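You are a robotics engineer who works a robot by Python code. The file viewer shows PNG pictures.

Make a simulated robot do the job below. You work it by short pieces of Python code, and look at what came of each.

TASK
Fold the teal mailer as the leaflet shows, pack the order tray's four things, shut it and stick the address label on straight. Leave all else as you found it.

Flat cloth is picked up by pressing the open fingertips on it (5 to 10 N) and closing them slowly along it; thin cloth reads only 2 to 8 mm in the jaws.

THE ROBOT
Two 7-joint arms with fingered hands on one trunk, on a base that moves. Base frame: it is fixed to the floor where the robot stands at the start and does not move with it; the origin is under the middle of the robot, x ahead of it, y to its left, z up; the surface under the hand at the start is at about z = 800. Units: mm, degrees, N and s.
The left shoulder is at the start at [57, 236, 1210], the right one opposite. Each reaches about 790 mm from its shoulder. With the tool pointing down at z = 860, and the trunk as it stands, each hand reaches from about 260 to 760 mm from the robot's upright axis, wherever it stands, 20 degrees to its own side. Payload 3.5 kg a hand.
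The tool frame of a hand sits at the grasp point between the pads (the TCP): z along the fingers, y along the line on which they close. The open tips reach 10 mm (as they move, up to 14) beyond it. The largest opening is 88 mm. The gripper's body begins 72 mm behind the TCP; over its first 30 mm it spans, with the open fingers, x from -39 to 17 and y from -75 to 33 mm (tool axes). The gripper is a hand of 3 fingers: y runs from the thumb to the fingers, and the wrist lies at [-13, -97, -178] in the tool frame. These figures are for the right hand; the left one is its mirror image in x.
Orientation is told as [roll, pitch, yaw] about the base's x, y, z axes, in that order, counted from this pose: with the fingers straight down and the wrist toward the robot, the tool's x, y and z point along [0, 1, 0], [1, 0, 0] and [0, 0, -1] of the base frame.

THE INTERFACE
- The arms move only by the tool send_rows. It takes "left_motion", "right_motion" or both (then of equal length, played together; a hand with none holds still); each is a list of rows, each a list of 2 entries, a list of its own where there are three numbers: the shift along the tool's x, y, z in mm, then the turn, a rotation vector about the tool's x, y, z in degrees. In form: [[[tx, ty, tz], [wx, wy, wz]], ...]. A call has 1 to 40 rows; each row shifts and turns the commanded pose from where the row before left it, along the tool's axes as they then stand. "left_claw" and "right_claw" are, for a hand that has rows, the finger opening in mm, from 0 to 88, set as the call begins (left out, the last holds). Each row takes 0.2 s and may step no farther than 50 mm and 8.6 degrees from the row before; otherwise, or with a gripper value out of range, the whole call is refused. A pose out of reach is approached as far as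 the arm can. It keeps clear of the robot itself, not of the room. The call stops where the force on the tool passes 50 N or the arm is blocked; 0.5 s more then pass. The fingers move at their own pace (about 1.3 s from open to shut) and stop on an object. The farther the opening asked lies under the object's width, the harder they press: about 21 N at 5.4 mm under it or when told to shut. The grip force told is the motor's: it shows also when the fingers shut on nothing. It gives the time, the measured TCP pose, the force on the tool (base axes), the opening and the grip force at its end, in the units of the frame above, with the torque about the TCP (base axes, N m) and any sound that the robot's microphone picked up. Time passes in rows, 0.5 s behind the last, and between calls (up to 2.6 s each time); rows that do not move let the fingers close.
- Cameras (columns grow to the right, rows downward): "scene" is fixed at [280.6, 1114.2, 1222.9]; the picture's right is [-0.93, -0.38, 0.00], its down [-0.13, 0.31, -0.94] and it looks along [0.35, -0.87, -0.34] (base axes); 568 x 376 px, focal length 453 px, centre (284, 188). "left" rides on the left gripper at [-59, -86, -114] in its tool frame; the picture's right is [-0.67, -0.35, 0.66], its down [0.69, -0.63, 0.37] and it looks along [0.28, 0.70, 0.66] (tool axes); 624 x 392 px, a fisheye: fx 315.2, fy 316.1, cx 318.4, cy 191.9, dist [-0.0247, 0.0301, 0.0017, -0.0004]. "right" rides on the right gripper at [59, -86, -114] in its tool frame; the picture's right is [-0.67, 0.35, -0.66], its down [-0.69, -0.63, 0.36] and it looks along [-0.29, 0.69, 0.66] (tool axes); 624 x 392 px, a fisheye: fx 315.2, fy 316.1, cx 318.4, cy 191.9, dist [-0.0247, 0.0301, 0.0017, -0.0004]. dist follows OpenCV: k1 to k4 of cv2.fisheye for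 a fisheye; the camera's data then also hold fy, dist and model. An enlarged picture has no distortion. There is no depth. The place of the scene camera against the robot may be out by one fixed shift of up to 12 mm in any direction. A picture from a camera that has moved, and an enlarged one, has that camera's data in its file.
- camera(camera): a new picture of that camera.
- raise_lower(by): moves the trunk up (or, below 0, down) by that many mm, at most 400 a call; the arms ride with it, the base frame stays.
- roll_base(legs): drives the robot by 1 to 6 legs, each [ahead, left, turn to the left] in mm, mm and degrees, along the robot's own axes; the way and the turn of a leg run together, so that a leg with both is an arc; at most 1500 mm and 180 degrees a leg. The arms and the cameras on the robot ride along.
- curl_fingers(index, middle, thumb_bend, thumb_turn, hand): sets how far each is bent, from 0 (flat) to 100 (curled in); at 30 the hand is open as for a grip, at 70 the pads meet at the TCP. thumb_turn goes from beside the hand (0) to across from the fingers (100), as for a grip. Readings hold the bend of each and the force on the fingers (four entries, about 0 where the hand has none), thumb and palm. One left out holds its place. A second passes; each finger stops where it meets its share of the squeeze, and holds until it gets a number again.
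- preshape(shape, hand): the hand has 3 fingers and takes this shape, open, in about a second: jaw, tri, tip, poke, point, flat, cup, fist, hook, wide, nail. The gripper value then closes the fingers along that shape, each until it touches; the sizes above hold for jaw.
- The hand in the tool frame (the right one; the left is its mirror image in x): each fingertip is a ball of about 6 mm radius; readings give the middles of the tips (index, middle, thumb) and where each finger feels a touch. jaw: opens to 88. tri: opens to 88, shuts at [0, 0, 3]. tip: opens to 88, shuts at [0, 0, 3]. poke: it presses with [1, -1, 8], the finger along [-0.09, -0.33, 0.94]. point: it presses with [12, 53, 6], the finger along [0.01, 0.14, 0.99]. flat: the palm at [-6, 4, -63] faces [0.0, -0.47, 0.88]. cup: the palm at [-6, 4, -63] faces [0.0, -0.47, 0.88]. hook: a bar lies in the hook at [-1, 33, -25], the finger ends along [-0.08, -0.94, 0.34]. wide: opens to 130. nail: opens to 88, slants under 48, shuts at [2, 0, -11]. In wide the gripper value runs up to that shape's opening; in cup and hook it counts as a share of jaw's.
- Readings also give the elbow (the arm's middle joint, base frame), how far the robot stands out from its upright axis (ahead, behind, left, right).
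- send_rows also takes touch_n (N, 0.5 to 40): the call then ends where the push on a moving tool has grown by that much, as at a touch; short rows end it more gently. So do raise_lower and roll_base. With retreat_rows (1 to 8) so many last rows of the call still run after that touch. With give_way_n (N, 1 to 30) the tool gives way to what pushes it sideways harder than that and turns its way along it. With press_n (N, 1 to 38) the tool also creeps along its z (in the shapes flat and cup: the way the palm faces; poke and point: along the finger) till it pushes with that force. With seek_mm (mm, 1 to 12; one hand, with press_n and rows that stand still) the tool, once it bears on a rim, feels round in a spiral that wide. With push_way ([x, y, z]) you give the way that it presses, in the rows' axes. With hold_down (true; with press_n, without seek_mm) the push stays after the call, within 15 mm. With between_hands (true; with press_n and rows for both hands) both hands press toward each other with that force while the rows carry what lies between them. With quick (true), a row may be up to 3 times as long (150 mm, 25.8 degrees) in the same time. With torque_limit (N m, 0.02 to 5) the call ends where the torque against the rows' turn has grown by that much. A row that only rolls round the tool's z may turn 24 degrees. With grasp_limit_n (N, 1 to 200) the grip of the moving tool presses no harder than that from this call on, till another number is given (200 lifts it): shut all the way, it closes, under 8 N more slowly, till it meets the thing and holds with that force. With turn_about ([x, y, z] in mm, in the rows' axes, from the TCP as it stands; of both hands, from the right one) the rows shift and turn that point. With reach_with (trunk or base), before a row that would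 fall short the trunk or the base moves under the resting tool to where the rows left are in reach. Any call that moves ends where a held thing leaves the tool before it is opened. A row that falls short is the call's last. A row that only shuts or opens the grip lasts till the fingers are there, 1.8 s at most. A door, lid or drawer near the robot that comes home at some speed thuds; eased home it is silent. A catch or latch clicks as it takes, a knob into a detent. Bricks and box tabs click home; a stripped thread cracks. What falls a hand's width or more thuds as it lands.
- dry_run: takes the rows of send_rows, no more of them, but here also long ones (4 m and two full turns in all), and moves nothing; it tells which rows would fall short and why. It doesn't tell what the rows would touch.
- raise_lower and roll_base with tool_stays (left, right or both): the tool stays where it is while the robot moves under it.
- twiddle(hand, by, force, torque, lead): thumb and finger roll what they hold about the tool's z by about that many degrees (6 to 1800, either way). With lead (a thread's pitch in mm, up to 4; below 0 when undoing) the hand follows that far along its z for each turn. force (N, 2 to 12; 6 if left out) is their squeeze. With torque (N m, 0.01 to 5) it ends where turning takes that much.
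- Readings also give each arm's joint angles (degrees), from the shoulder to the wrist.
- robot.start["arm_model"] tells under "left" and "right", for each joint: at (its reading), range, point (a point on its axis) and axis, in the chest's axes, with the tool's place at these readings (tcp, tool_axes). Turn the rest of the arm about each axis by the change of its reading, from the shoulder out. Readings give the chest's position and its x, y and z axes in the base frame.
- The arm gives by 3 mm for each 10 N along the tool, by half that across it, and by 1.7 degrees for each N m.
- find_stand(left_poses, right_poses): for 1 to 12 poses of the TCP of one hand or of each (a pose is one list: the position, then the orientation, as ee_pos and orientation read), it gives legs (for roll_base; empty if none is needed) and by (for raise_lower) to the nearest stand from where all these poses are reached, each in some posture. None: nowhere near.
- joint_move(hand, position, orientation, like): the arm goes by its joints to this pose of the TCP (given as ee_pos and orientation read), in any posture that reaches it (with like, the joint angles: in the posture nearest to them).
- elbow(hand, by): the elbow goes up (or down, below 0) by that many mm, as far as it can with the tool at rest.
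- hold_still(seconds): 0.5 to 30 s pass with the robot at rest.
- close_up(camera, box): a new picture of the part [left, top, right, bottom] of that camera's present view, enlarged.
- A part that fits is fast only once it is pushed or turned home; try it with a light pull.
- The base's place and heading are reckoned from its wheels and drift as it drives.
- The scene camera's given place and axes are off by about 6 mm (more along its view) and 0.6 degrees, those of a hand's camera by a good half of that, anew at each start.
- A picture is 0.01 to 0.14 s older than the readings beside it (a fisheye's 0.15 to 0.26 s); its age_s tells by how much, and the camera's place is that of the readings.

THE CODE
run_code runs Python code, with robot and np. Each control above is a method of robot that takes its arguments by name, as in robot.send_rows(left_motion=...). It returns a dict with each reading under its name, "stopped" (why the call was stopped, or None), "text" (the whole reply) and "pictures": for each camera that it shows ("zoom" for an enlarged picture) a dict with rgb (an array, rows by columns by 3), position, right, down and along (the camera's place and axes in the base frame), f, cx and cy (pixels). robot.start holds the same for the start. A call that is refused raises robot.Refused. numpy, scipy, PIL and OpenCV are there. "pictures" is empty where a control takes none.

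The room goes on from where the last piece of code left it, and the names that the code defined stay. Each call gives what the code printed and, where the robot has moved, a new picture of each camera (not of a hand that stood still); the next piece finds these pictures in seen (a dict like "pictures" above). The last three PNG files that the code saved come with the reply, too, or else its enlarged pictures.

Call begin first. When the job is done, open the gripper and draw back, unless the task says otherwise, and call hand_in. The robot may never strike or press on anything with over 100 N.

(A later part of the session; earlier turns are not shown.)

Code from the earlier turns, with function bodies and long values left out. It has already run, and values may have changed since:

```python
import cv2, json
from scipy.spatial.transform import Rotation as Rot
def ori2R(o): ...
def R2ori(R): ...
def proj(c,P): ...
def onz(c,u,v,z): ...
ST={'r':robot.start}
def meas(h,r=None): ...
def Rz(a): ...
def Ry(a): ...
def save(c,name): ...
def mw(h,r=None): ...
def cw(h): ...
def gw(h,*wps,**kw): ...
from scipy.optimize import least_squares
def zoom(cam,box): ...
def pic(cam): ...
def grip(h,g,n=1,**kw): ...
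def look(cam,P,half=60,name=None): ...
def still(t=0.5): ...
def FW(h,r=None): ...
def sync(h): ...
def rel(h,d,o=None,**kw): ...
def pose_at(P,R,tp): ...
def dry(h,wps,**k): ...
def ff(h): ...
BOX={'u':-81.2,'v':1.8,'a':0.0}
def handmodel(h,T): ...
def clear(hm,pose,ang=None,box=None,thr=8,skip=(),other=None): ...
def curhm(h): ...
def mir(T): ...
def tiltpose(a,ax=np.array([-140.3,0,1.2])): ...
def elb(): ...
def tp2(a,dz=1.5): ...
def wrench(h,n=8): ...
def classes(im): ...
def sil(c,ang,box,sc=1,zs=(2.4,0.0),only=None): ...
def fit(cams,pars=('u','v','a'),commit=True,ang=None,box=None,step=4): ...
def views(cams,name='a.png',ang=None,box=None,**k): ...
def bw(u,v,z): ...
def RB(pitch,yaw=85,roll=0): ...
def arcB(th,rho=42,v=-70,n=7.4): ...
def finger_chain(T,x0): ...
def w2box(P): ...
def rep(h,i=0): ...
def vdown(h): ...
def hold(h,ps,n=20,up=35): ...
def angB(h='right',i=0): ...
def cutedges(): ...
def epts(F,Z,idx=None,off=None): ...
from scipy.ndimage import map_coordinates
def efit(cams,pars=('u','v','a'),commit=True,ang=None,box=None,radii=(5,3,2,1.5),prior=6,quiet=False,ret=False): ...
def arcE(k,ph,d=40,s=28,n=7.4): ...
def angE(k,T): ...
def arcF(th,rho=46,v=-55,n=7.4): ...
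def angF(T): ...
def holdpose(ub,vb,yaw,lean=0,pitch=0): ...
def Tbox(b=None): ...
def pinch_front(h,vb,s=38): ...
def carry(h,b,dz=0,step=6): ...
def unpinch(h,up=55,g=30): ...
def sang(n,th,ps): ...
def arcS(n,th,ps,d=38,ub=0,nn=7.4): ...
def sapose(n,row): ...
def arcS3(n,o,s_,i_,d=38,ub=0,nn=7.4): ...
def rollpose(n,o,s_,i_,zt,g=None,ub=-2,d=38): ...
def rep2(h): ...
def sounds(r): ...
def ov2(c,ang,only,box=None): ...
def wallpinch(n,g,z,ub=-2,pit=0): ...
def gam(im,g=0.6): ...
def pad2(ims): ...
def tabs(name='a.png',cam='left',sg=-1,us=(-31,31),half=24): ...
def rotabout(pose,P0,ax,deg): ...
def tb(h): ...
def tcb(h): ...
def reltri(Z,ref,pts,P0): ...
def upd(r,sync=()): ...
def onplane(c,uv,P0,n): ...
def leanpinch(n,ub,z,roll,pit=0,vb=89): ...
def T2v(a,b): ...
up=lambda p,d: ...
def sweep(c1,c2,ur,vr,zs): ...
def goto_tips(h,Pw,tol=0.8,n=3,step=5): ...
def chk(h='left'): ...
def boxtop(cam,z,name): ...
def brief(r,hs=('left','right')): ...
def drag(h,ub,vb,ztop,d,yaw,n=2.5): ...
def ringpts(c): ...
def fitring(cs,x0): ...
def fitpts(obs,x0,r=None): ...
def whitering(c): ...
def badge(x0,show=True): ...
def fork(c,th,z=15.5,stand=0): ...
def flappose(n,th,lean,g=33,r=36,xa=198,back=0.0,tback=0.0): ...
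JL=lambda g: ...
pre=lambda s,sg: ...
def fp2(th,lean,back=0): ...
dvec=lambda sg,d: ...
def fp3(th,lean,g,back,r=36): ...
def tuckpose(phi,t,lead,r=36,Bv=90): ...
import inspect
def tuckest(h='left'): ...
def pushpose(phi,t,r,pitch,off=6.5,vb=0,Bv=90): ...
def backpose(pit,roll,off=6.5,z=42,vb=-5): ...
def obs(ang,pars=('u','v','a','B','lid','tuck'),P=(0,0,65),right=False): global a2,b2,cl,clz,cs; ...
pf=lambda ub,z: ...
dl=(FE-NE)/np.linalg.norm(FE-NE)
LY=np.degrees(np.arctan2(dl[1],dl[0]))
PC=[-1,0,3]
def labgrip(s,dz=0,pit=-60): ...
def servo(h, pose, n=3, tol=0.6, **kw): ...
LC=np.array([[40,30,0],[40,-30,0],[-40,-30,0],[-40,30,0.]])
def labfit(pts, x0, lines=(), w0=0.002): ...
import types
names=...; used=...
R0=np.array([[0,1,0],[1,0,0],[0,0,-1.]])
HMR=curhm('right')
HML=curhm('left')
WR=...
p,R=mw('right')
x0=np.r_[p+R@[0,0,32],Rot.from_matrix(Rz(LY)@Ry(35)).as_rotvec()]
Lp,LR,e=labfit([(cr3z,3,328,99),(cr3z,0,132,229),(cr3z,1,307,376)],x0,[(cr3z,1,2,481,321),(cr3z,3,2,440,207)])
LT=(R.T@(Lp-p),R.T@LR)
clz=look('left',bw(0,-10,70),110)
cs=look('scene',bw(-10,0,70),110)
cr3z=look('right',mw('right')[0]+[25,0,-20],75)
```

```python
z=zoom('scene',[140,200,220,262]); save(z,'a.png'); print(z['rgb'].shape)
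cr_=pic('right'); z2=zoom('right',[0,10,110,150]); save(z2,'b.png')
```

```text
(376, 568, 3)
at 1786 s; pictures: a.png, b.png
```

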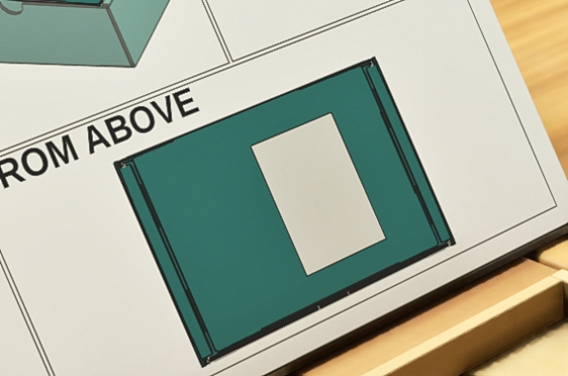

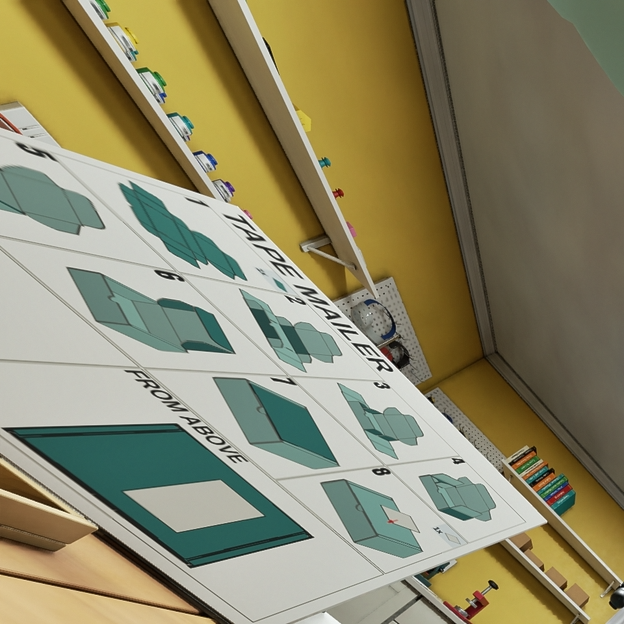

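```python
src=np.float32([[113.5,162],[375,56.5],[456,243],[202.5,367]]); dst=np.float32([[60.9,94.1],[60.9,-94.1],[-60.9,-94.1],[-60.9,94.1]])
Hm=cv2.getPerspectiveTransform(src,dst); q=cv2.perspectiveTransform(np.float32([[[251,146],[332,112.5],[385,238.5],[307,275]]]),Hm)[0]; print(q.round(1),q.mean(0))
src=np.float32([[178,423],[314,537],[190,568],[4,428]]); Hm=cv2.getPerspectiveTransform(src,dst); q=cv2.perspectiveTransform(np.float32([[[220,479],[264,515],[177,532],[123,490]]]),Hm)[0]; print(q.round(1),q.mean(0))
p,R=mw('right'); x0=np.r_[p+R@LT[0],Rot.from_matrix(R@LT[1]).as_rotvec()]
ptsL=[(clz,0,125.5,246),(clz,1,214.5,168.5),(clz,2,314,246),(clz,3,179,350)]
ptsR=[(cr3z,3,363,134),(cr3z,0,218,231),(cr3z,1,346,339)]
def labrep(Lp,LR,e,box=None):
    b={**BOX,**(box or {})}; Q=(LC@LR.T+Lp-[b['u'],b['v'],0])@Rz(b['a']); print('corners(box)',Q.round(1).tolist(),'ypr',Rot.from_matrix(Rz(-b['a'])@LR).as_euler('ZYX',degrees=True).round(2),'res',round(e,2)); return Q
for pts,ln in ((ptsL,[]),(ptsR,[(cr3z,1,2,475,296)]),(ptsL+ptsR,[])): labrep(*labfit(pts,x0,ln))
for nm,uv in {'far-left':(30,297),'far-right':(271,82),'near-right':(514,253),'near-left':(142,495)}.items(): print(nm,w2box(onz(clz,*uv,61.4)).round(1))
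```

```text
[[ 40.1  10.1]
 [ 39.9 -49.8]
 [-40.2 -48.6]
 [-40.   10.1]] [ -0.1 -19.6]
[[ 39.6  10.1]
 [ 39.9 -48.7]
 [-39.7 -49.1]
 [-39.4  10.9]] [  0.1 -19.2]
corners(box) [[32.1, 17.9, 82.7], [33.0, -42.1, 81.2], [-31.5, -44.1, 128.6], [-32.3, 15.8, 130.0]] ypr [ 1.8 36.3  1.7] res 0.07
corners(box) [[34.6, 17.2, 84.3], [35.1, -42.8, 82.9], [-29.4, -44.5, 130.1], [-30.0, 15.5, 131.5]] ypr [ 1.5 36.2  1.6] res 0.05
corners(box) [[31.8, 17.8, 84.2], [32.7, -42.2, 83.0], [-31.9, -44.2, 130.1], [-32.8, 15.8, 131.4]] ypr [ 1.7 36.1  1.4] res 0.49
far-left [57.4 93.1 61.4]
far-right [ 57.1 -94.6  61.4]
near-right [-62.4 -94.6  61.4]
near-left [-62.2  93.   61.4]
at 1786 s; pictures: none, as the robot has not moved
```

```python
def edgefit(c,segs_fn,x0,chan,radii=(3,1.5,1),thr=12,w0=0.02):
    # segs_fn(x)-> (P (n,3), outward normal (n,3)); chan: image that is high inside
    x=np.array(x0,float); im=cv2.GaussianBlur(chan.astype(np.float32),(0,0),0.7)
    for Rm in radii:
        P,N=segs_fn(x); uv=proj(c,P); T_=np.roll(uv,-1,0)-uv; n=proj(c,P+N)-uv; ppm=c['f']/np.linalg.norm(P-c['position'],axis=1)
        tg=proj(c,segs_fn(x,True))-uv; n2=np.c_[tg[:,1],-tg[:,0]]; n2/=np.linalg.norm(n2,axis=1,keepdims=True); n2*=np.sign((n2*n).sum(1))[:,None]
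        S=np.linspace(-1,1,61); Q=uv[:,None]+n2[:,None]*(S[None]*(Rm*ppm)[:,None])[...,None]-.5
        pr=map_coordinates(im,[Q[...,1],Q[...,0]],order=1,mode='nearest'); g=(pr[:,:-2]-pr[:,2:])/(Rm*ppm[:,None]/15); m=g.argmax(1); ok=(g.max(1)>thr)&(m>1)&(m<57)
        t=(uv*n2).sum(1)+S[m+1]*Rm*ppm
        f=lambda y: np.r_[(((proj(c,segs_fn(y)[0])*n2).sum(1)-t)/ppm)[ok],(y-x0)*w0]
        s=least_squares(f,x,loss='cauchy',f_scale=0.25); x=s.x
    return x,int(ok.sum()),float(np.median(np.abs(s.fun[:-len(x)])))
def rectsegs(a,b,m=4,n=24):
    P=[];N=[];T_=[]
    for s in np.linspace(-b+m,b-m,n): P+=[[a,s,0],[-a,s,0]]; N+=[[1,0,0],[-1,0,0]]; T_+=[[0,1,0]]*2
    for s in np.linspace(-a+m,a-m,n): P+=[[s,b,0],[s,-b,0]]; N+=[[0,1,0],[0,-1,0]]; T_+=[[1,0,0]]*2
    return np.array(P,float),np.array(N,float),np.array(T_,float)
_LS=rectsegs(40,30)
def labsegs(x,tan=False):
    M=Rot.from_rotvec(np.radians(x[3:])).as_matrix()
    if tan: return (_LS[0]+_LS[2])@M.T+x[:3]
    return _LS[0]@M.T+x[:3],_LS[1]@M.T
def labauto(c,Lp,LR,radii=(5,3,1.5,1)):
    x,n,e=edgefit(c,labsegs,np.r_[Lp,np.degrees(Rot.from_matrix(LR).as_rotvec())],c['rgb'][...,0],radii=radii,thr=20)
    return x[:3],Rot.from_rotvec(np.radians(x[3:])).as_matrix(),e
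def drawlab(c,Lp,LR,name,box=None):
    im=c['rgb'].copy(); uv=proj(c,LC@LR.T+Lp)-.5
    for u in uv: cv2.circle(im,tuple((u*8).astype(int)),32,(255,0,0),1,cv2.LINE_AA,3)
    b={**BOX,**(box or {})}
    for q in [(60.5,93.7),(60.5,-93.7),(-60.5,-93.7),(-60.5,93.7)]:
        u=proj(c,Rz(b['a'])@np.array([*q,60.8])+[b['u'],b['v'],0])-.5; cv2.circle(im,tuple((u*8).astype(int)),32,(255,0,255),1,cv2.LINE_AA,3)
    for q in [(40,10.6,59.4),(40,-49.4,59.4),(-40,-49.4,56.7),(-40,10.6,56.7)]:
        u=proj(c,Rz(b['a'])@np.array(q)+[b['u'],b['v'],0])-.5; cv2.drawMarker(im,tuple(np.round(u).astype(int)),(255,128,0),0,9,1)
    save(im,name)
def boxcorn(c,uvs,z=60.8):
    Q=np.array([onz(c,*q,z) for q in uvs])[:,:2]; M=np.array([(60,93.7),(60,-93.7),(-60,-93.7),(-60,93.7)]); m=Q.mean(0); A=(Q-m)
    a=np.degrees(np.arctan2((M[:,0]*A[:,1]-M[:,1]*A[:,0]).sum(),(M*A).sum())); return {'u':float(m[0]),'v':float(m[1]),'a':float(a)}
BL_=boxcorn(clz,[(30,297),(271,82),(514,253),(142,495)]); print(BL_)
Lp,LR,e=labfit(ptsL,x0); Lp,LR,e=labauto(clz,Lp,LR); Q=labrep(Lp,LR,e,BL_)
def labmove(Lp,LR,box,far,tilt):
    # hand pose that takes the label to far-edge middle 'far' (box frame) at this tilt
    Rn=Rz(box['a'])@Ry(tilt); Pn=Rz(box['a'])@np.array(far,float)+[box['u'],box['v'],0]-Rn@[40,0,0]
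    D=Rn@LR.T; p,R=mw('right'); return (Pn+D@(p-Lp),D@R)
tg=labmove(Lp,LR,BL_,[40,-19.4,64],36.2); print(tg[0],R2ori(tg[1]),clear(HMR,tg,thr=15))
p,R=cw('right'); pm,Rm=mw('right'); gw('right',(tg[0]+p-pm+[0,0,3],tg[1]@Rm.T@R),step=5,astep=1); servo('right',tg)
clz=look('left',bw(0,-10,70),110); p,R=mw('right'); Lp2=p+R@Rm.T@(Lp-pm); LR2=R@Rm.T@LR
Lp,LR,e=labauto(clz,Lp2,LR2); Q=labrep(Lp,LR,e,BL_); drawlab(clz,Lp,LR,'a.png',BL_)
cr3z=look('right',mw('right')[0]+[25,0,-20],75); save(gam(cr3z['rgb'],0.7),'b.png'); save(look('scene',bw(0,0,60),90),'c.png')
```

```text
{'u': -31.157072371193166, 'v': 9.926040147090475, 'a': 1.9435665150899524}
corners(box) [[34.1, 18.6, 82.9], [35.2, -41.4, 81.7], [-29.1, -43.5, 129.2], [-30.2, 16.5, 130.4]] ypr [ 1.9 36.5  1.4] res 0.06
[-48.4 -12.6 106.6] [ -3.  -60.3   3.6] {}
t=1788.0 r: p=[-47.6 -14.  108.5] o=[ -2.9 -60.2   3.3] F=[ 0.4 -0.8  0. ] gap=0.0 ff=[2.9, 1.5, 0.0, 0.1, 4.4, 0.1] touch=[[-45.3, -8.9, 106.7], [-45.2, -23.0, 106.7], [-46.1, -13.6, 107.4]]
servo err [ 0.  -0.5 -0.5] [-0.1 -0.1  0.1]
corners(box) [[39.4, 12.1, 64.8], [39.4, -47.9, 63.6], [-24.8, -48.9, 111.2], [-24.9, 11.1, 112.4]] ypr [ 0.9 36.6  1.4] res 0.07
at 1792 s; pictures: scene, right, a.png, b.png, c.png
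```

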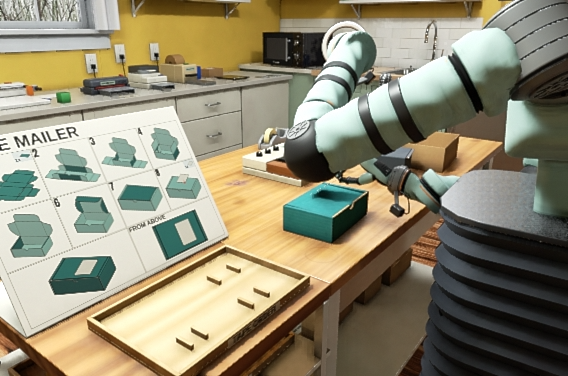

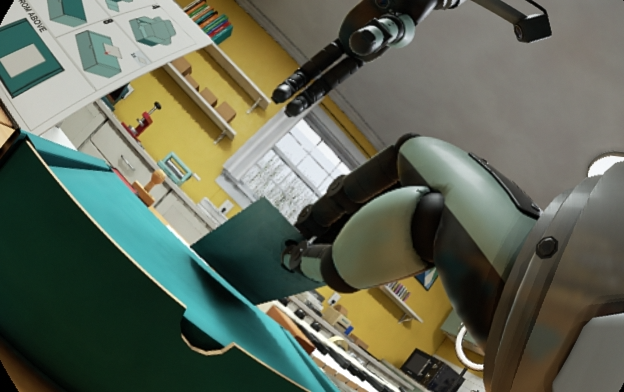

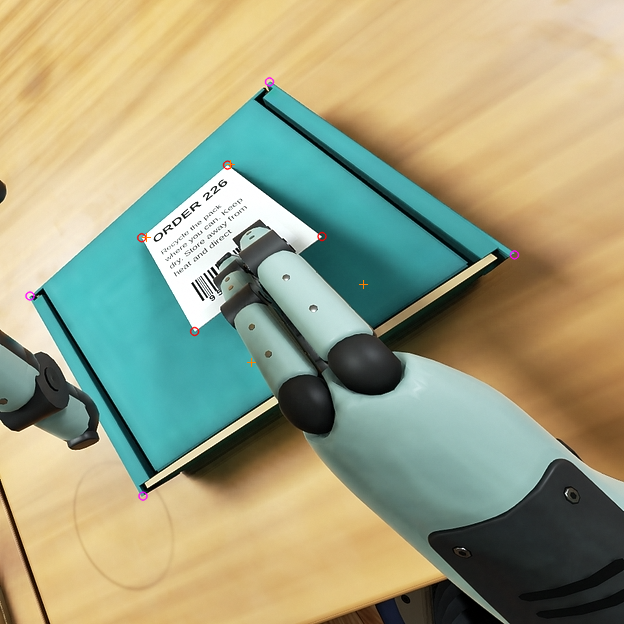

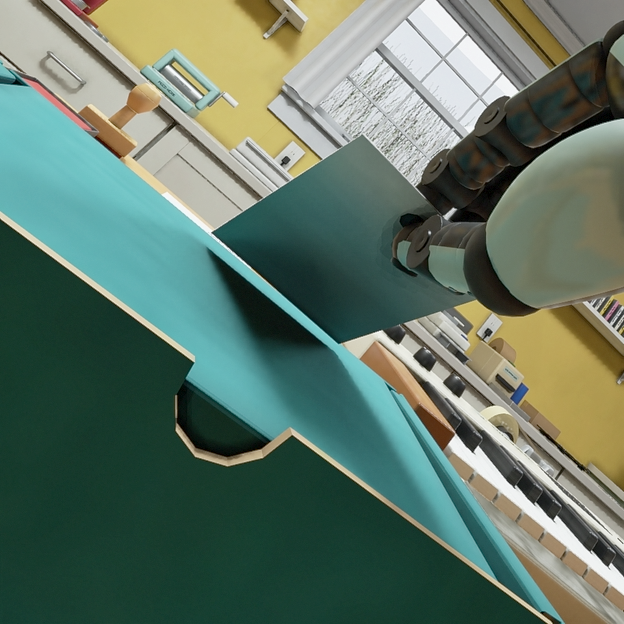

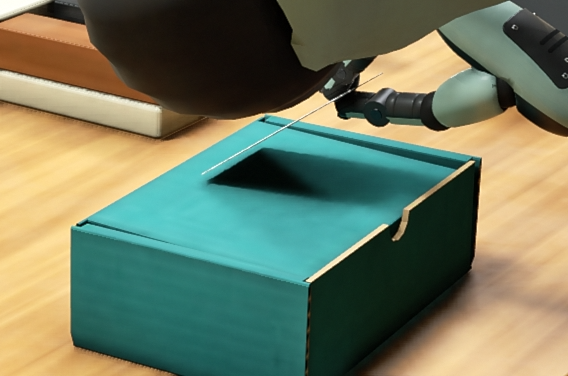

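```python
def labsee(name='a.png',radii=(5,3,1.5,1)):
    global Lp,LR,clz,PM,Q
    clz=look('left',bw(0,-10,70),110); p,R=mw('right'); pm,Rm=PM
    Lp,LR,e=labauto(clz,p+R@Rm.T@(Lp-pm),R@Rm.T@LR,radii); PM=(p,R); Q=labrep(Lp,LR,e,BL_); drawlab(clz,Lp,LR,name,BL_)
def goto(tg,step=3):
    p,R=cw('right'); pm,Rm=mw('right'); gw('right',(tg[0]+p-pm,tg[1]@Rm.T@R),step=step,astep=1,soft=True)
PM=mw('right')
tg=labmove(Lp,LR,BL_,[40,-19.4,62.3],36.5); print(tg[0],R2ori(tg[1])); goto(tg); servo('right',tg)
labsee(); save(look('scene',bw(10,-15,65),55),'c.png')
```

```text
[-47.8 -12.7 105.2] [ -5.2 -60.2   5.3]
t=1792.5 r: p=[-48.7 -14.  105.7] o=[ -5.6 -60.2   6.2] F=[-0.  -0.4 -1. ] gap=0.0 ff=[3.2, 1.9, 0.0, 0.1, 5.0, 0.0] touch=[[-46.4, -9.2, 104.4], [-45.6, -22.9, 104.6], [-46.0, -15.0, 104.0]]
servo err [ 1.2  0.4 -1.5] [ 0.2 -0.1 -0.1]
corners(box) [[40.8, 10.7, 63.4], [39.1, -49.2, 62.4], [-24.9, -48.2, 110.5], [-23.1, 11.8, 111.5]] ypr [-1.  36.9  1.1] res 0.08
at 1796 s; pictures: scene, a.png, c.png
```

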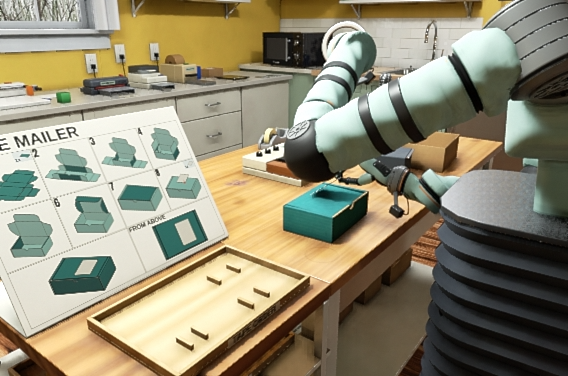

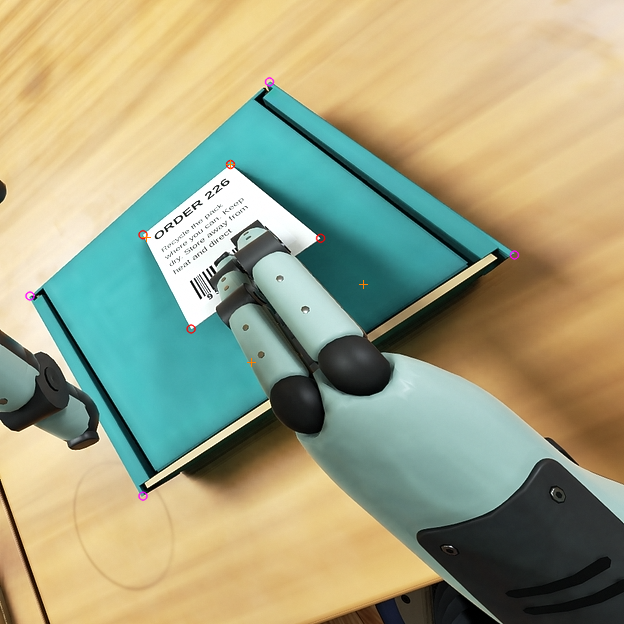

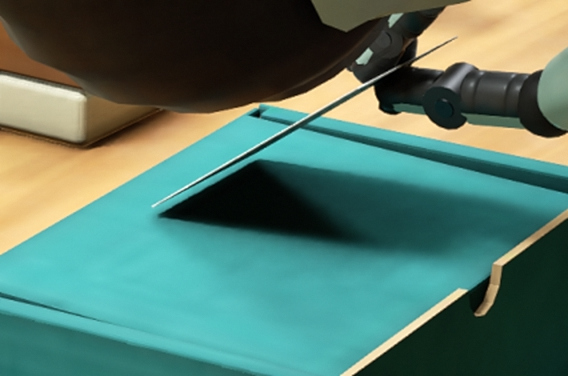

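```python
still(0.5); brief(ST['r'],('right',)); print(ST['r']['right_fingertips'])
old=cr3z
cr4=look('right',mw('right')[0]+[25,0,-20],75); save(gam(cr4['rgb'],0.7),'b.png')
p,R=mw('right'); print('predicted from first in-hand pose',proj(cr4,(LC@LT[1].T+LT[0])@R.T+p).round(1))
labrep(p+R@LT[0],R@LT[1],0)
c5=look('left',bw(10,-19,80),55); save(c5,'a.png'); labrep(*labauto(c5,Lp,LR),BL_)
```

```text
t=1796.4 r: p=[-49.  -13.1 106.7] o=[ -5.5 -60.1   5.7] F=[0.3 0.1 0.5] gap=0.0 ff=[3.1, 2.2, 0.1, 0.0, 5.3, 0.0] touch=[[-46.2, -7.2, 104.4], [-46.3, -22.5, 105.7], [-47.4, -13.0, 105.9]]
[[5.2, 3.5, 3.1], [-8.9, 3.7, 3.2], [-0.3, -5.0, 2.2]]
predicted from first in-hand pose [[211.6 228.1]
 [341.  336.6]
 [509.6 283.1]
 [357.5 130.7]]
corners(box) [[37.8, 10.5, 64.4], [37.5, -49.5, 66.0], [-27.8, -47.9, 112.1], [-27.5, 12.1, 110.5]] ypr [-1.4 35.2 -1.9] res 0
corners(box) [[40.9, 10.8, 63.2], [39.2, -49.2, 62.3], [-24.7, -48.1, 110.4], [-23.1, 11.9, 111.3]] ypr [-0.9 37.   1.1] res 0.02
at 1796 s; pictures: scene, b.png, a.png
```

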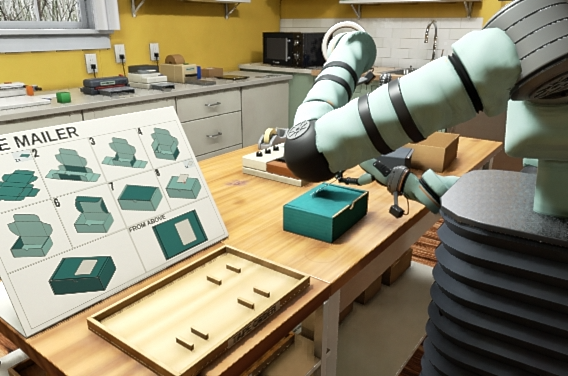

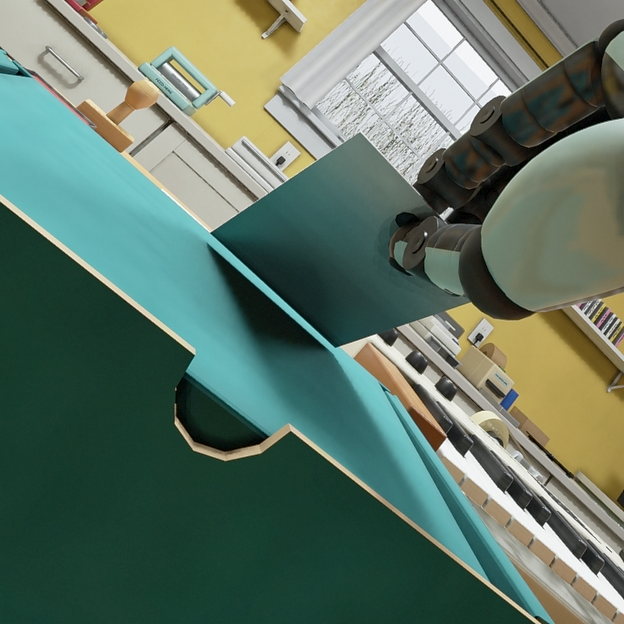

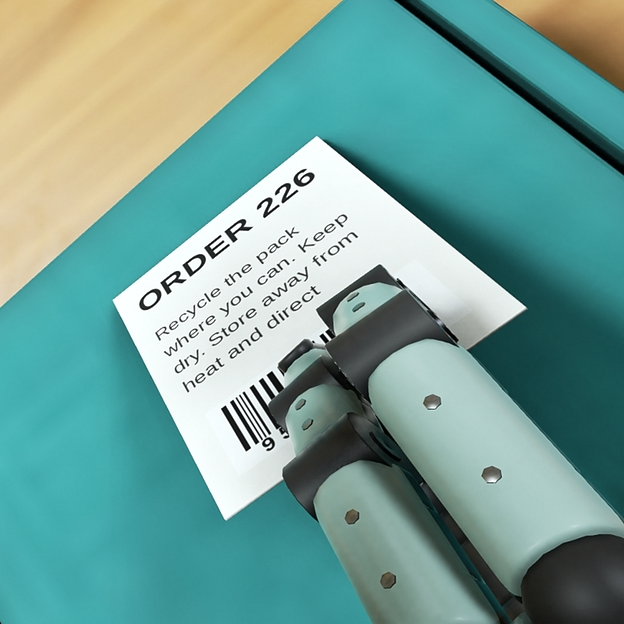

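```python
def labturn(dyaw,shift):
    far=Lp+LR@[40,0,0]; p,R=mw('right'); D=Rz(dyaw); return (far+D@(p-far)+Rz(BL_['a'])@np.array(shift,float),D@R)
tg=labturn(1.0,[0,-0.2,0]); goto(tg); servo('right',tg,n=2); labsee()
tg=labturn(0,[0,0,-3.6]); goto(tg,step=1.2); still(0.5); brief(ST['r'],('right',)); labsee(); save(look('scene',bw(10,-15,65),55),'c.png')
```

```text
t=1797.0 r: p=[-47.4 -13.6 107.2] o=[ -5.7 -59.9   6.5] F=[ 0.5 -0.1  0.2] gap=0.0 ff=[3.0, 2.2, 0.0, 0.0, 5.3, 0.0] touch=[[-45.6, -7.5, 106.6], [-44.0, -23.0, 106.3], [-46.2, -13.9, 106.0]]
servo err [-0.7 -0.3  0.5] [-0.2  0.2 -0.1]
corners(box) [[39.9, 10.4, 63.7], [39.5, -49.5, 62.4], [-24.5, -50.3, 110.3], [-24.2, 9.7, 111.7]] ypr [ 0.6 36.8  1.6] res 0.07
t=1800.3 r: p=[-48.5 -14.6 102.8] o=[ -5.1 -60.4   6.7] F=[ 0.4 -0.  -0.1] gap=0.0 ff=[3.1, 2.2, 0.0, 0.0, 5.3, 0.1] touch=[[-46.5, -9.1, 100.7], [-45.0, -23.7, 101.0], [-46.8, -14.8, 101.7]]
t=1800.8 r: p=[-48.4 -14.7 102.7] o=[ -5.1 -60.4   6.6] F=[-0.3 -0.1  0.4] gap=0.0 ff=[3.1, 2.3, 0.0, 0.0, 5.3, 0.0] touch=[[-46.1, -8.5, 101.5], [-44.7, -23.4, 102.0], [-46.5, -14.7, 101.7]]
corners(box) [[40.7, 9.7, 61.7], [40.2, -50.3, 60.7], [-24.9, -50.5, 107.1], [-24.5, 9.5, 108.1]] ypr [ 0.2 35.4  1.1] res 0.07
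at 1801 s; pictures: scene, right, a.png, c.png
```

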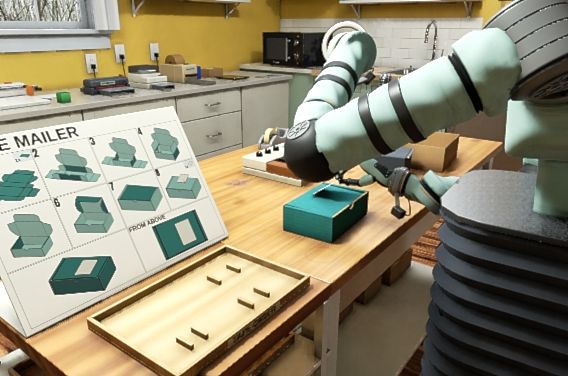

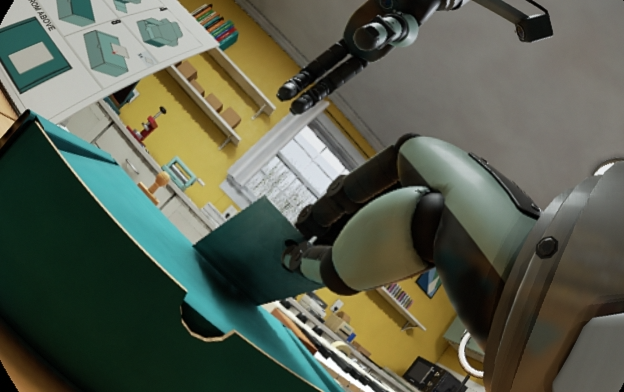

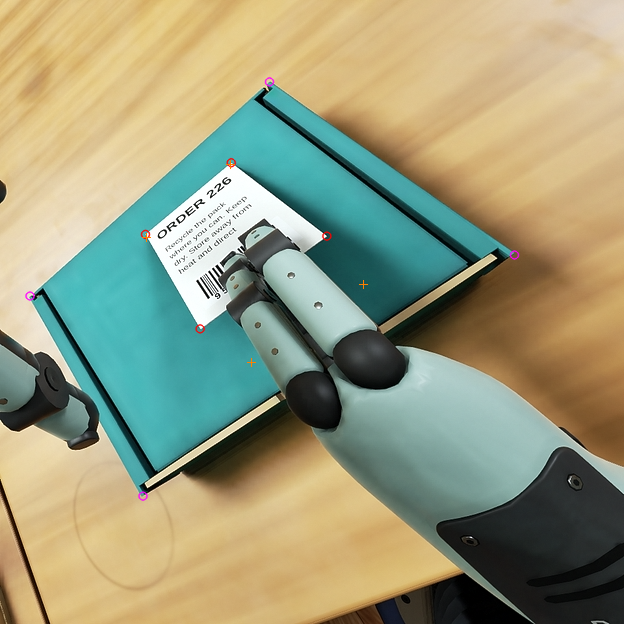

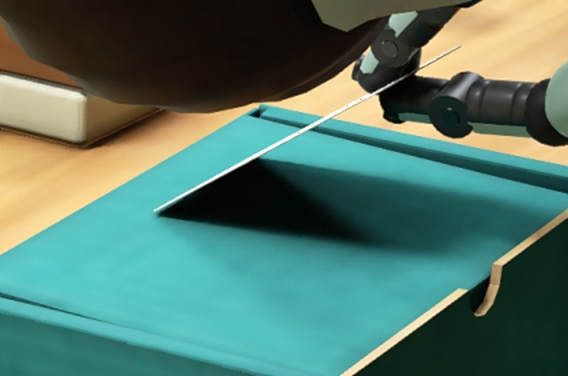

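```python
def arcdown(dt,dv=0,du=0):
    global Lp,LR,PM
    far=Lp+LR@[40,0,0]; p,R=mw('right'); pin=p+R@[-1,-0.5,2.7]; ax=Rz(BL_['a'])@np.array([0,1.,0]); D=Rot.from_rotvec(ax*np.radians(-dt)).as_matrix()
    sh=Rz(BL_['a'])@np.array([du,dv,0]); d=far+D@(pin-far)-pin+sh
    pc,Rc=cw('right'); gw('right',(pc+d,Rc),step=1.5,soft=True,quiet=True); still(0.5); brief(ST['r'],('right',))
    Lp=far+D@(Lp-far)+sh; LR=D@LR; PM=mw('right'); labsee()
    return np.degrees(np.arcsin(-LR[2,0]))
t_=arcdown(7,0.5,-0.3)
t_=arcdown(7,0.0,0)
save(look('scene',bw(0,-15,65),65),'c.png'); print(tb('right'))
```

```text
t=1802.8 r: p=[-52.2 -14.1  95.1] o=[ -5.1 -60.4   6.6] F=[-0.1 -0.1  0.3] gap=0.0 ff=[3.1, 2.4, 0.0, 0.0, 5.3, 0.1] touch=[[-49.8, -8.8, 93.9], [-49.0, -22.7, 94.6], [-50.7, -13.9, 94.3]]
corners(box) [[40.8, 10.1, 61.6], [40.0, -49.9, 60.7], [-30.6, -49.4, 98.3], [-29.8, 10.6, 99.2]] ypr [-0.4 28.   0.9] res 0.08
t=1804.9 r: p=[-56.9 -13.5  87.3] o=[ -5.1 -60.4   6.7] F=[-0.3 -0.1  0.4] gap=0.0 ff=[3.2, 2.6, 0.0, 0.1, 5.5, 0.0] touch=[[-53.9, -7.4, 85.4], [-52.8, -22.2, 85.4], [-57.1, -13.6, 86.1]]
corners(box) [[40.0, 9.8, 61.3], [39.4, -50.1, 60.7], [-34.8, -49.7, 90.6], [-34.2, 10.3, 91.2]] ypr [-0.4 21.9  0.6] res 0.07
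[[-24.5 -18.   88.6]
 [-24.3 -32.   89.3]
 [-29.5 -23.8  81.9]]
at 1805 s; pictures: scene, right, a.png, c.png
```

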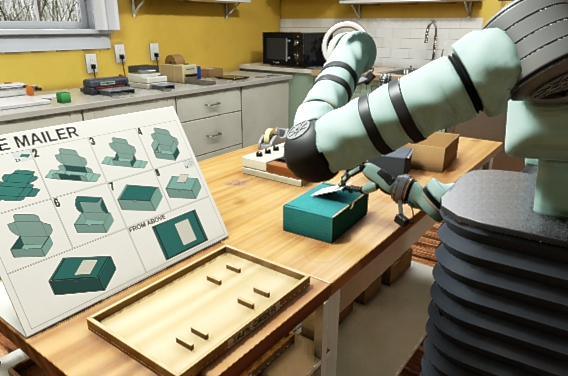

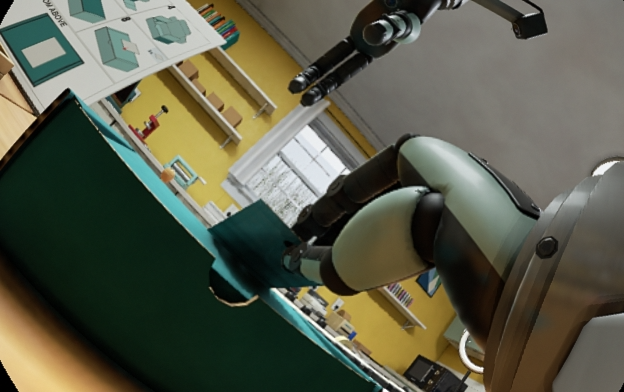

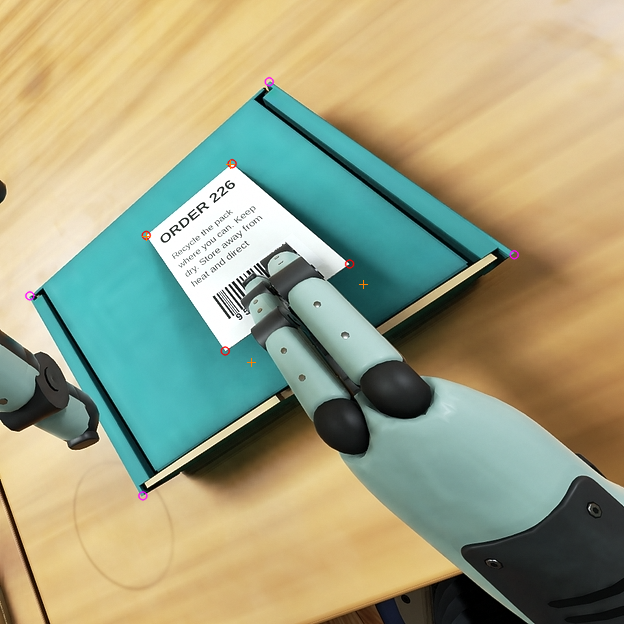

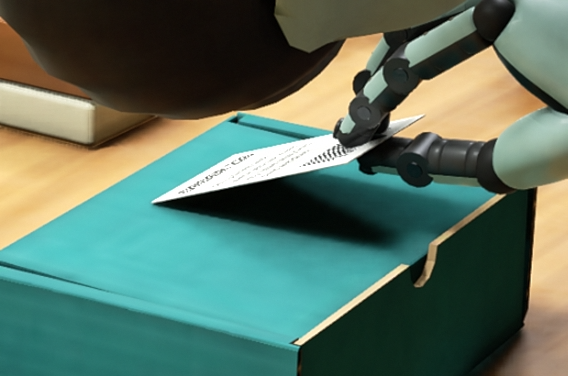

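```python
t_=arcdown(5,0.2,0.2); print(tb('right'),clear(curhm('right'),mw('right'),thr=10))
t_=arcdown(3.5,0.0,0.2); print(tb('right'),clear(curhm('right'),mw('right'),thr=10))
save(look('scene',bw(-20,-15,65),65),'c.png'); save(gam(look('right',mw('right')[0]+[0,0,-10],60)['rgb'],0.7),'b.png')
```

```text
t=1806.4 r: p=[-58.5 -15.1  81.7] o=[ -5.1 -60.4   6.7] F=[-0.2  0.1  0.5] gap=0.0 ff=[3.2, 2.9, 0.1, 0.0, 5.7, 0.0] touch=[[-55.5, -8.9, 80.1], [-54.5, -24.5, 80.3], [-58.5, -15.0, 79.9]]
corners(box) [[40.3, 9.5, 60.9], [39.6, -50.5, 61.1], [-37.0, -49.5, 84.1], [-36.3, 10.5, 83.9]] ypr [-0.7 16.7 -0.2] res 0.09
[[-26.2 -19.5  83. ]
 [-25.9 -33.6  83.7]
 [-31.1 -25.3  76.3]] {}
t=1807.7 r: p=[-59.4 -13.6  79.5] o=[ -5.1 -60.4   6.7] F=[-0.5 -0.   0.9] gap=0.0 ff=[3.3, 3.0, 0.0, 0.1, 5.9, 0.0] touch=[[-56.7, -7.6, 77.8], [-55.5, -22.6, 78.7], [-59.1, -13.7, 78.0]]
corners(box) [[40.7, 9.5, 60.8], [39.9, -50.5, 60.5], [-37.6, -49.6, 80.2], [-36.8, 10.4, 80.5]] ypr [-0.6 14.3  0.3] res 0.09
[[-27.  -17.9  80.8]
 [-26.7 -32.   81.5]
 [-31.9 -23.7  74.1]] {}
at 1808 s; pictures: scene, right, a.png, c.png, b.png
```

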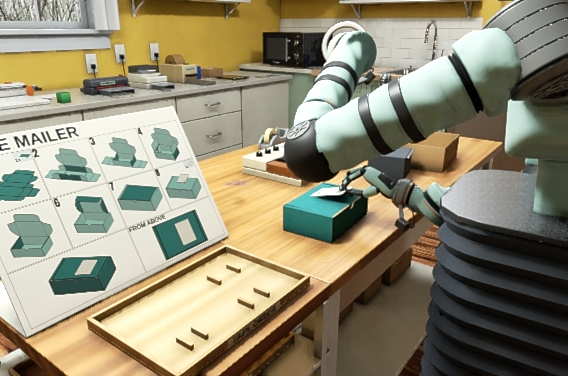

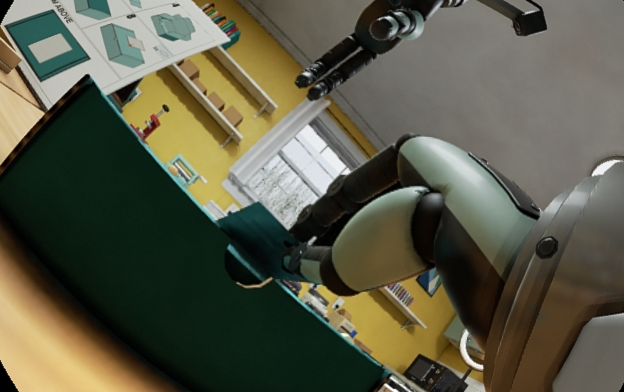

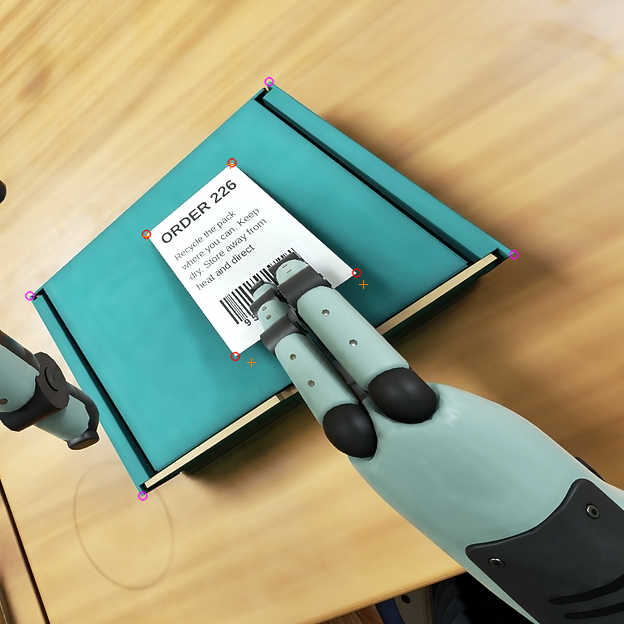

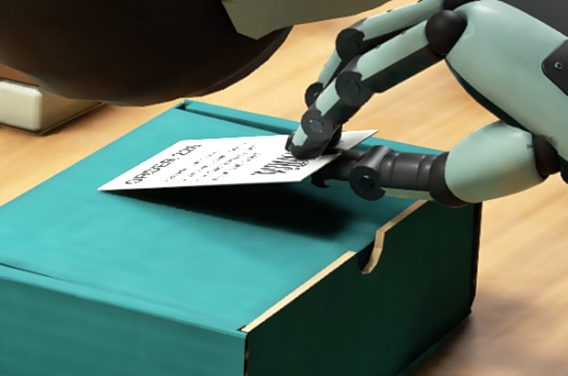

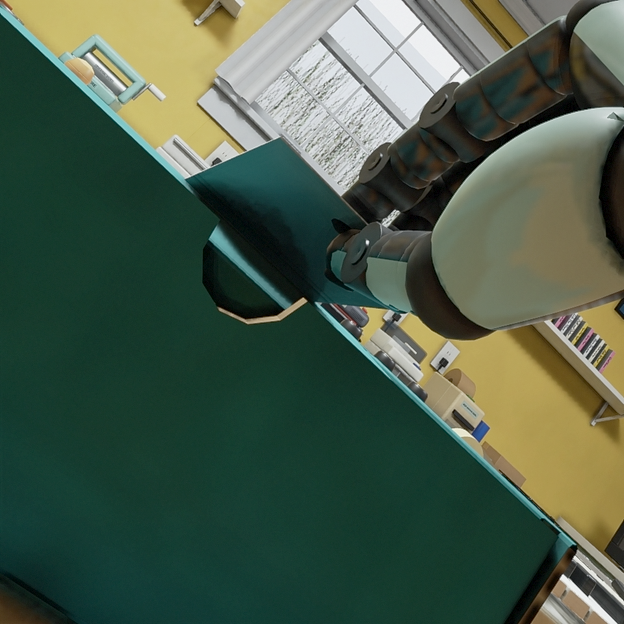

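```python
pc,Rc=cw('right'); pin=pc+Rc@[-1,-0.5,2.7]; D=Rz(0.9)
gw('right',(pin+D@(pc-pin),D@Rc),astep=0.4,soft=True,quiet=True); still(0.5); labsee()
t_=arcdown(2.8,0.0,0.0); print(tb('right'),clear(curhm('right'),mw('right'),thr=10))
# plan the left hand's hold on the far edge
T28=JL(28); hm28=handmodel('left',T28); T28=np.array(T28)
def holdpose(ub,z,yaw=-97,roll=4,vb=-19.4): return pose_at(bw(ub,vb,z),RB(0,yaw,roll),(T28[0]+T28[2])/2)
for yaw in (-97,-83):
    hp=holdpose(31,69,yaw); print(yaw,[w2box(hp[0]+hp[1]@t).round(1).tolist() for t in T28],clear(hm28,hp,thr=40,skip=('table',),other=(curhm('right'),mw('right'))))
```

```text
corners(box) [[40.4, 9.5, 60.7], [40.0, -50.5, 60.6], [-37.6, -50.0, 80.3], [-37.2, 10.0, 80.4]] ypr [-0.4 14.2  0.1] res 0.09
t=1810.3 r: p=[-61.3 -14.   75.6] o=[ -5.7 -59.9   7.6] F=[ 0.3 -0.2  0.3] gap=0.0 ff=[3.6, 3.0, 0.1, 0.0, 6.2, 0.0] touch=[[-57.8, -7.9, 73.8], [-56.3, -24.0, 73.7], [-61.2, -13.6, 73.3]]
corners(box) [[40.1, 9.8, 60.7], [39.6, -50.2, 60.6], [-39.0, -49.5, 75.8], [-38.5, 10.5, 75.9]] ypr [-0.5 10.9  0.1] res 0.07
[[-29.  -18.3  76.8]
 [-28.6 -32.3  77.6]
 [-34.7 -24.   69.3]] {'thumb-F': 8.6, 'thumbtip-F': 8.6, 'thumbtip-lid': 6.5}
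-97 [[26.1, -38.9, 68.2], [40.0, -40.7, 69.1], [35.9, 0.1, 69.8]] {'thumb-B': 29.3, 'idx-B': 32.9, 'midtip-B': 14.8, 'idxtip-B': 27.3, 'thumbtip-B': 18.8, 'mid-B': 19.9, 'thumb-lid': 20.7, 'idx-lid': 14.4, 'midtip-lid': 3.7, 'idxtip-lid': 3.2, 'thumbtip-lid': 4.6, 'mid-lid': 10.9, 'midtip-beR': 36.0, 'mid-beR': 36.0, 'midtip-oR': 35.7, 'mid-oR': 35.7, 'midtip-sR': 30.5, 'mid-sR': 30.5, 'midtip-iR': 30.1, 'mid-iR': 30.1, 'idx-dR': 38.4, 'midtip-dR': 28.0, 'idxtip-dR': 37.6, 'mid-dR': 28.0, 'idx-other': 39.2}
-83 [[31.0, -39.6, 68.5], [44.9, -37.8, 69.5], [31.0, 0.8, 69.5]] {'thumb-B': 33.5, 'idx-B': 28.6, 'midtip-B': 10.9, 'idxtip-B': 22.8, 'thumbtip-B': 23.1, 'mid-B': 15.4, 'thumb-lid': 20.5, 'idx-lid': 14.6, 'midtip-lid': 3.9, 'idxtip-lid': 3.4, 'thumbtip-lid': 4.4, 'mid-lid': 11.1, 'midtip-beR': 38.6, 'mid-beR': 38.6, 'midtip-oR': 38.5, 'mid-oR': 38.5, 'midtip-sR': 33.4, 'mid-sR': 33.4, 'idx-iR': 40.0, 'midtip-iR': 32.9, 'idxtip-iR': 39.5, 'mid-iR': 32.9, 'idx-dR': 37.9, 'midtip-dR': 30.6, 'idxtip-dR': 37.0, 'mid-dR': 30.6}
at 1810 s; pictures: scene, right, a.png
```

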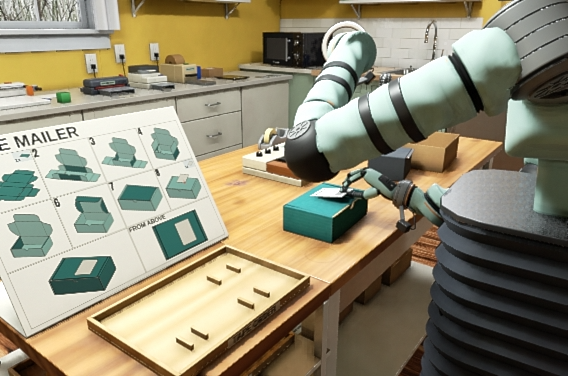

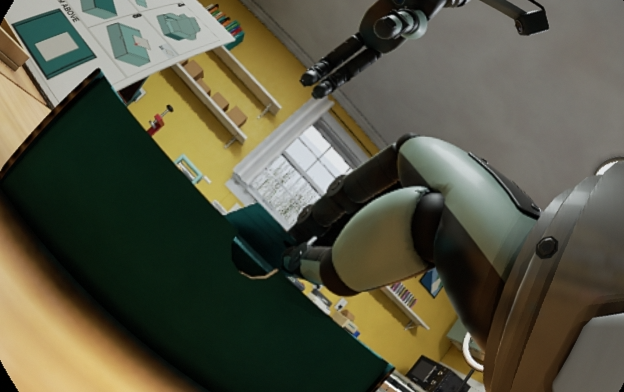

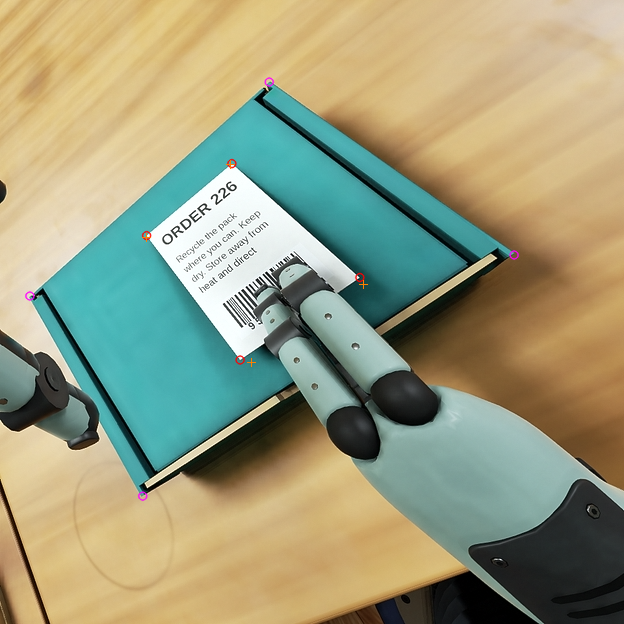

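```python
grip('left',28,5,grasp_limit_n=20); sync('left'); T28=np.array(ST['r']['left_fingertips']); hm28=curhm('left'); print(T28)
WLh=[(np.array([0,30,175.]),RB(4,-40,0)),holdpose(31,130,-83),holdpose(31,85,-83)]
for w in WLh: print(clear(hm28,w,thr=25,other=(curhm('right'),mw('right'))))
r=dry('left',WLh+[holdpose(31,66,-83)])
if 'fall short' not in r['text']:
    gw('left',*WLh,step=15,astep=5); servo('left',WLh[-1],n=2); print(tb('left'),tb('right'),ff('right'))
    labsee(); save(look('scene',bw(0,-15,65),75),'c.png')
```

```text
[[ -5.3  20.1   3.1]
 [  8.8  19.8   3.2]
 [  0.  -20.    2.3]]
{}
{}
{'midtip-B': 23.7, 'midtip-lid': 19.9, 'idxtip-lid': 19.5, 'thumbtip-lid': 20.3}
16 every row is in reach
left fingertips at the last pose, as now bent (base frame): [[560.0, 132.0, 863.0], [574.0, 131.0, 864.0], [568.0, 171.0, 864.0]]
t=1817.3 l: p=[ 6.6 -8.2 84.2] o=[  3.6  -0.4 -81. ] F=[0.3 0.3 0.3] gap=28.9 ff=[0.1, 0.0, 0.0, 0.1, 0.0, 0.0]
servo err [-0.  -0.2  0.4] [-0.1 -0.2 -0.1]
[[ 30.9 -39.4  84.2]
 [ 44.8 -37.4  85. ]
 [ 31.1   1.   85.1]] [[-29.  -18.3  76.8]
 [-28.6 -32.3  77.6]
 [-34.7 -24.   69.3]] [3.8 2.5 5.8]
corners(box) [[41.7, 9.7, 62.2], [41.2, -50.3, 61.9], [-37.4, -49.6, 77.0], [-36.8, 10.4, 77.3]] ypr [-0.5 10.9  0.3] res 0.11
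at 1820 s; pictures: scene, left, a.png, c.png
```

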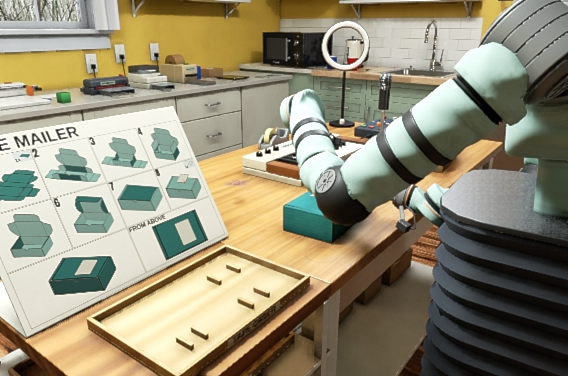

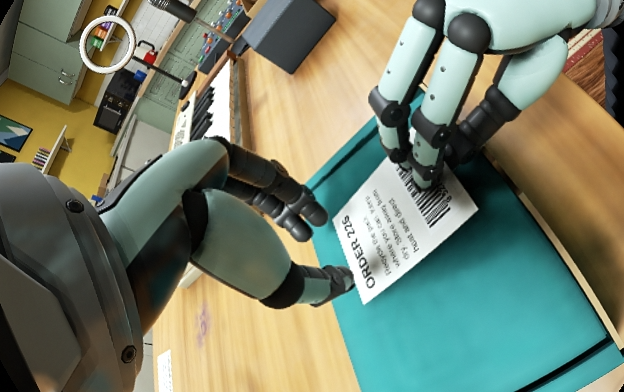

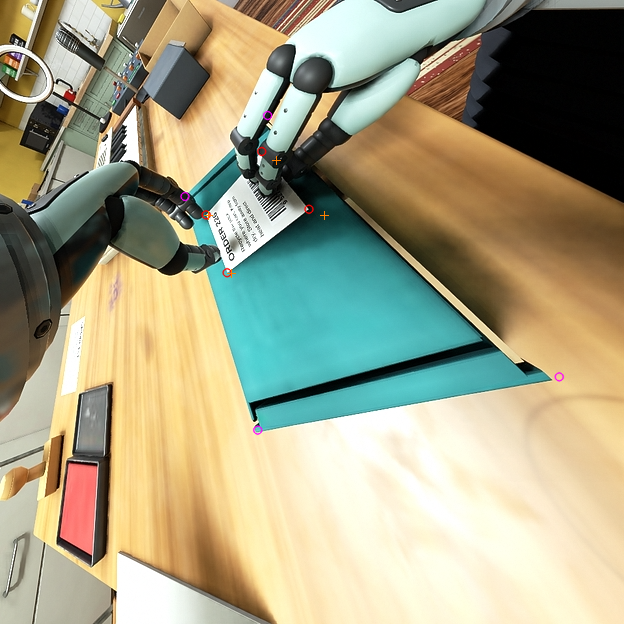

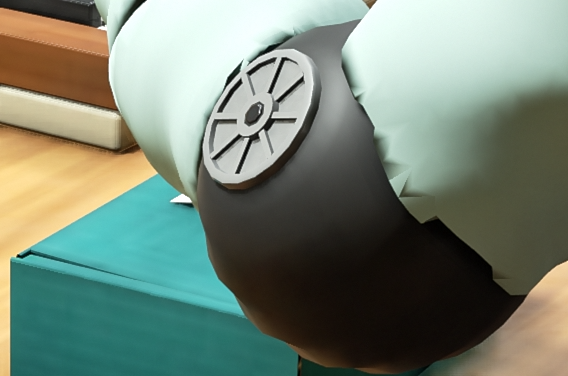

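```python
rel('left',[0,0,-11],step=3,touch_n=2); still(0.5); print(tb('left'),ff('left'))
for i in range(8):
    if FW('left')[2]>3.3 and ff('left')[0]>0.5 and ff('left')[2]>0.5 or FW('left')[2]>6: break
    rel('left',[0,0,-1.3],quiet=True,soft=True); still(0.5); print(tb('left').round(1).tolist(),ff('left'),FW('left'),'R',ff('right'),FW('right'))
print(tcb('left')); labsee(); save(look('left',bw(0,-19,65),60),'b.png')
```

```text
t=1821.4 l: p=[ 4.9 -7.9 77.2] o=[  4.1  -0.2 -80.8] F=[ 0.1 -0.3 -0.5] gap=28.9 ff=[0.1, 0.1, 0.0, 0.0, 0.0, 0.0]
[[ 30.5 -40.9  73.6]
 [ 44.5 -38.9  74.5]
 [ 30.9  -0.4  74.6]] [0.  0.1 0. ]
[[31.3, -41.0, 72.8], [45.2, -39.0, 73.7], [31.6, -0.6, 73.9]] [0. 0. 0.] [0.1 0.2 0.1] R [3.9 2.5 5.9] [ 0.2 -0.4  0.7]
[[30.8, -41.4, 70.9], [44.8, -39.4, 71.8], [31.2, -1.0, 71.9]] [0. 0. 0.] [0.1 0.  0. ] R [3.7 2.5 5.9] [-0.   0.   0.7]
[[29.6, -41.1, 70.0], [43.5, -39.1, 70.9], [29.9, -0.6, 71.0]] [0.1 0.  0. ] [-0.2  0.3 -0.2] R [3.8 2.5 5.9] [ 0.3 -0.2  0.6]
[[30.4, -39.9, 68.5], [44.4, -37.9, 69.4], [29.5, 1.7, 70.5]] [1.8 0.1 1.8] [ 0.1 -0.3  3. ] R [3.6 2.3 6.1] [ 0.2 -0.  -0.1]
[[30.5, -39.0, 68.9], [44.3, -37.8, 69.6], [31.1, 1.6, 70.3]] [5.5 0.  0.1] [ 0.6 -0.   6.3] R [3.5 2.2 6.2] [-0.4 -0.  -0.6]
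[array([ 28.2, -40.6,  61.5]), None, None]
corners(box) [[43.6, 9.5, 59.7], [43.3, -50.5, 59.9], [-35.3, -50.2, 74.6], [-35.0, 9.8, 74.4]] ypr [-0.3 10.6 -0.2] res 0.18
at 1827 s; pictures: scene, left, a.png, b.png
```

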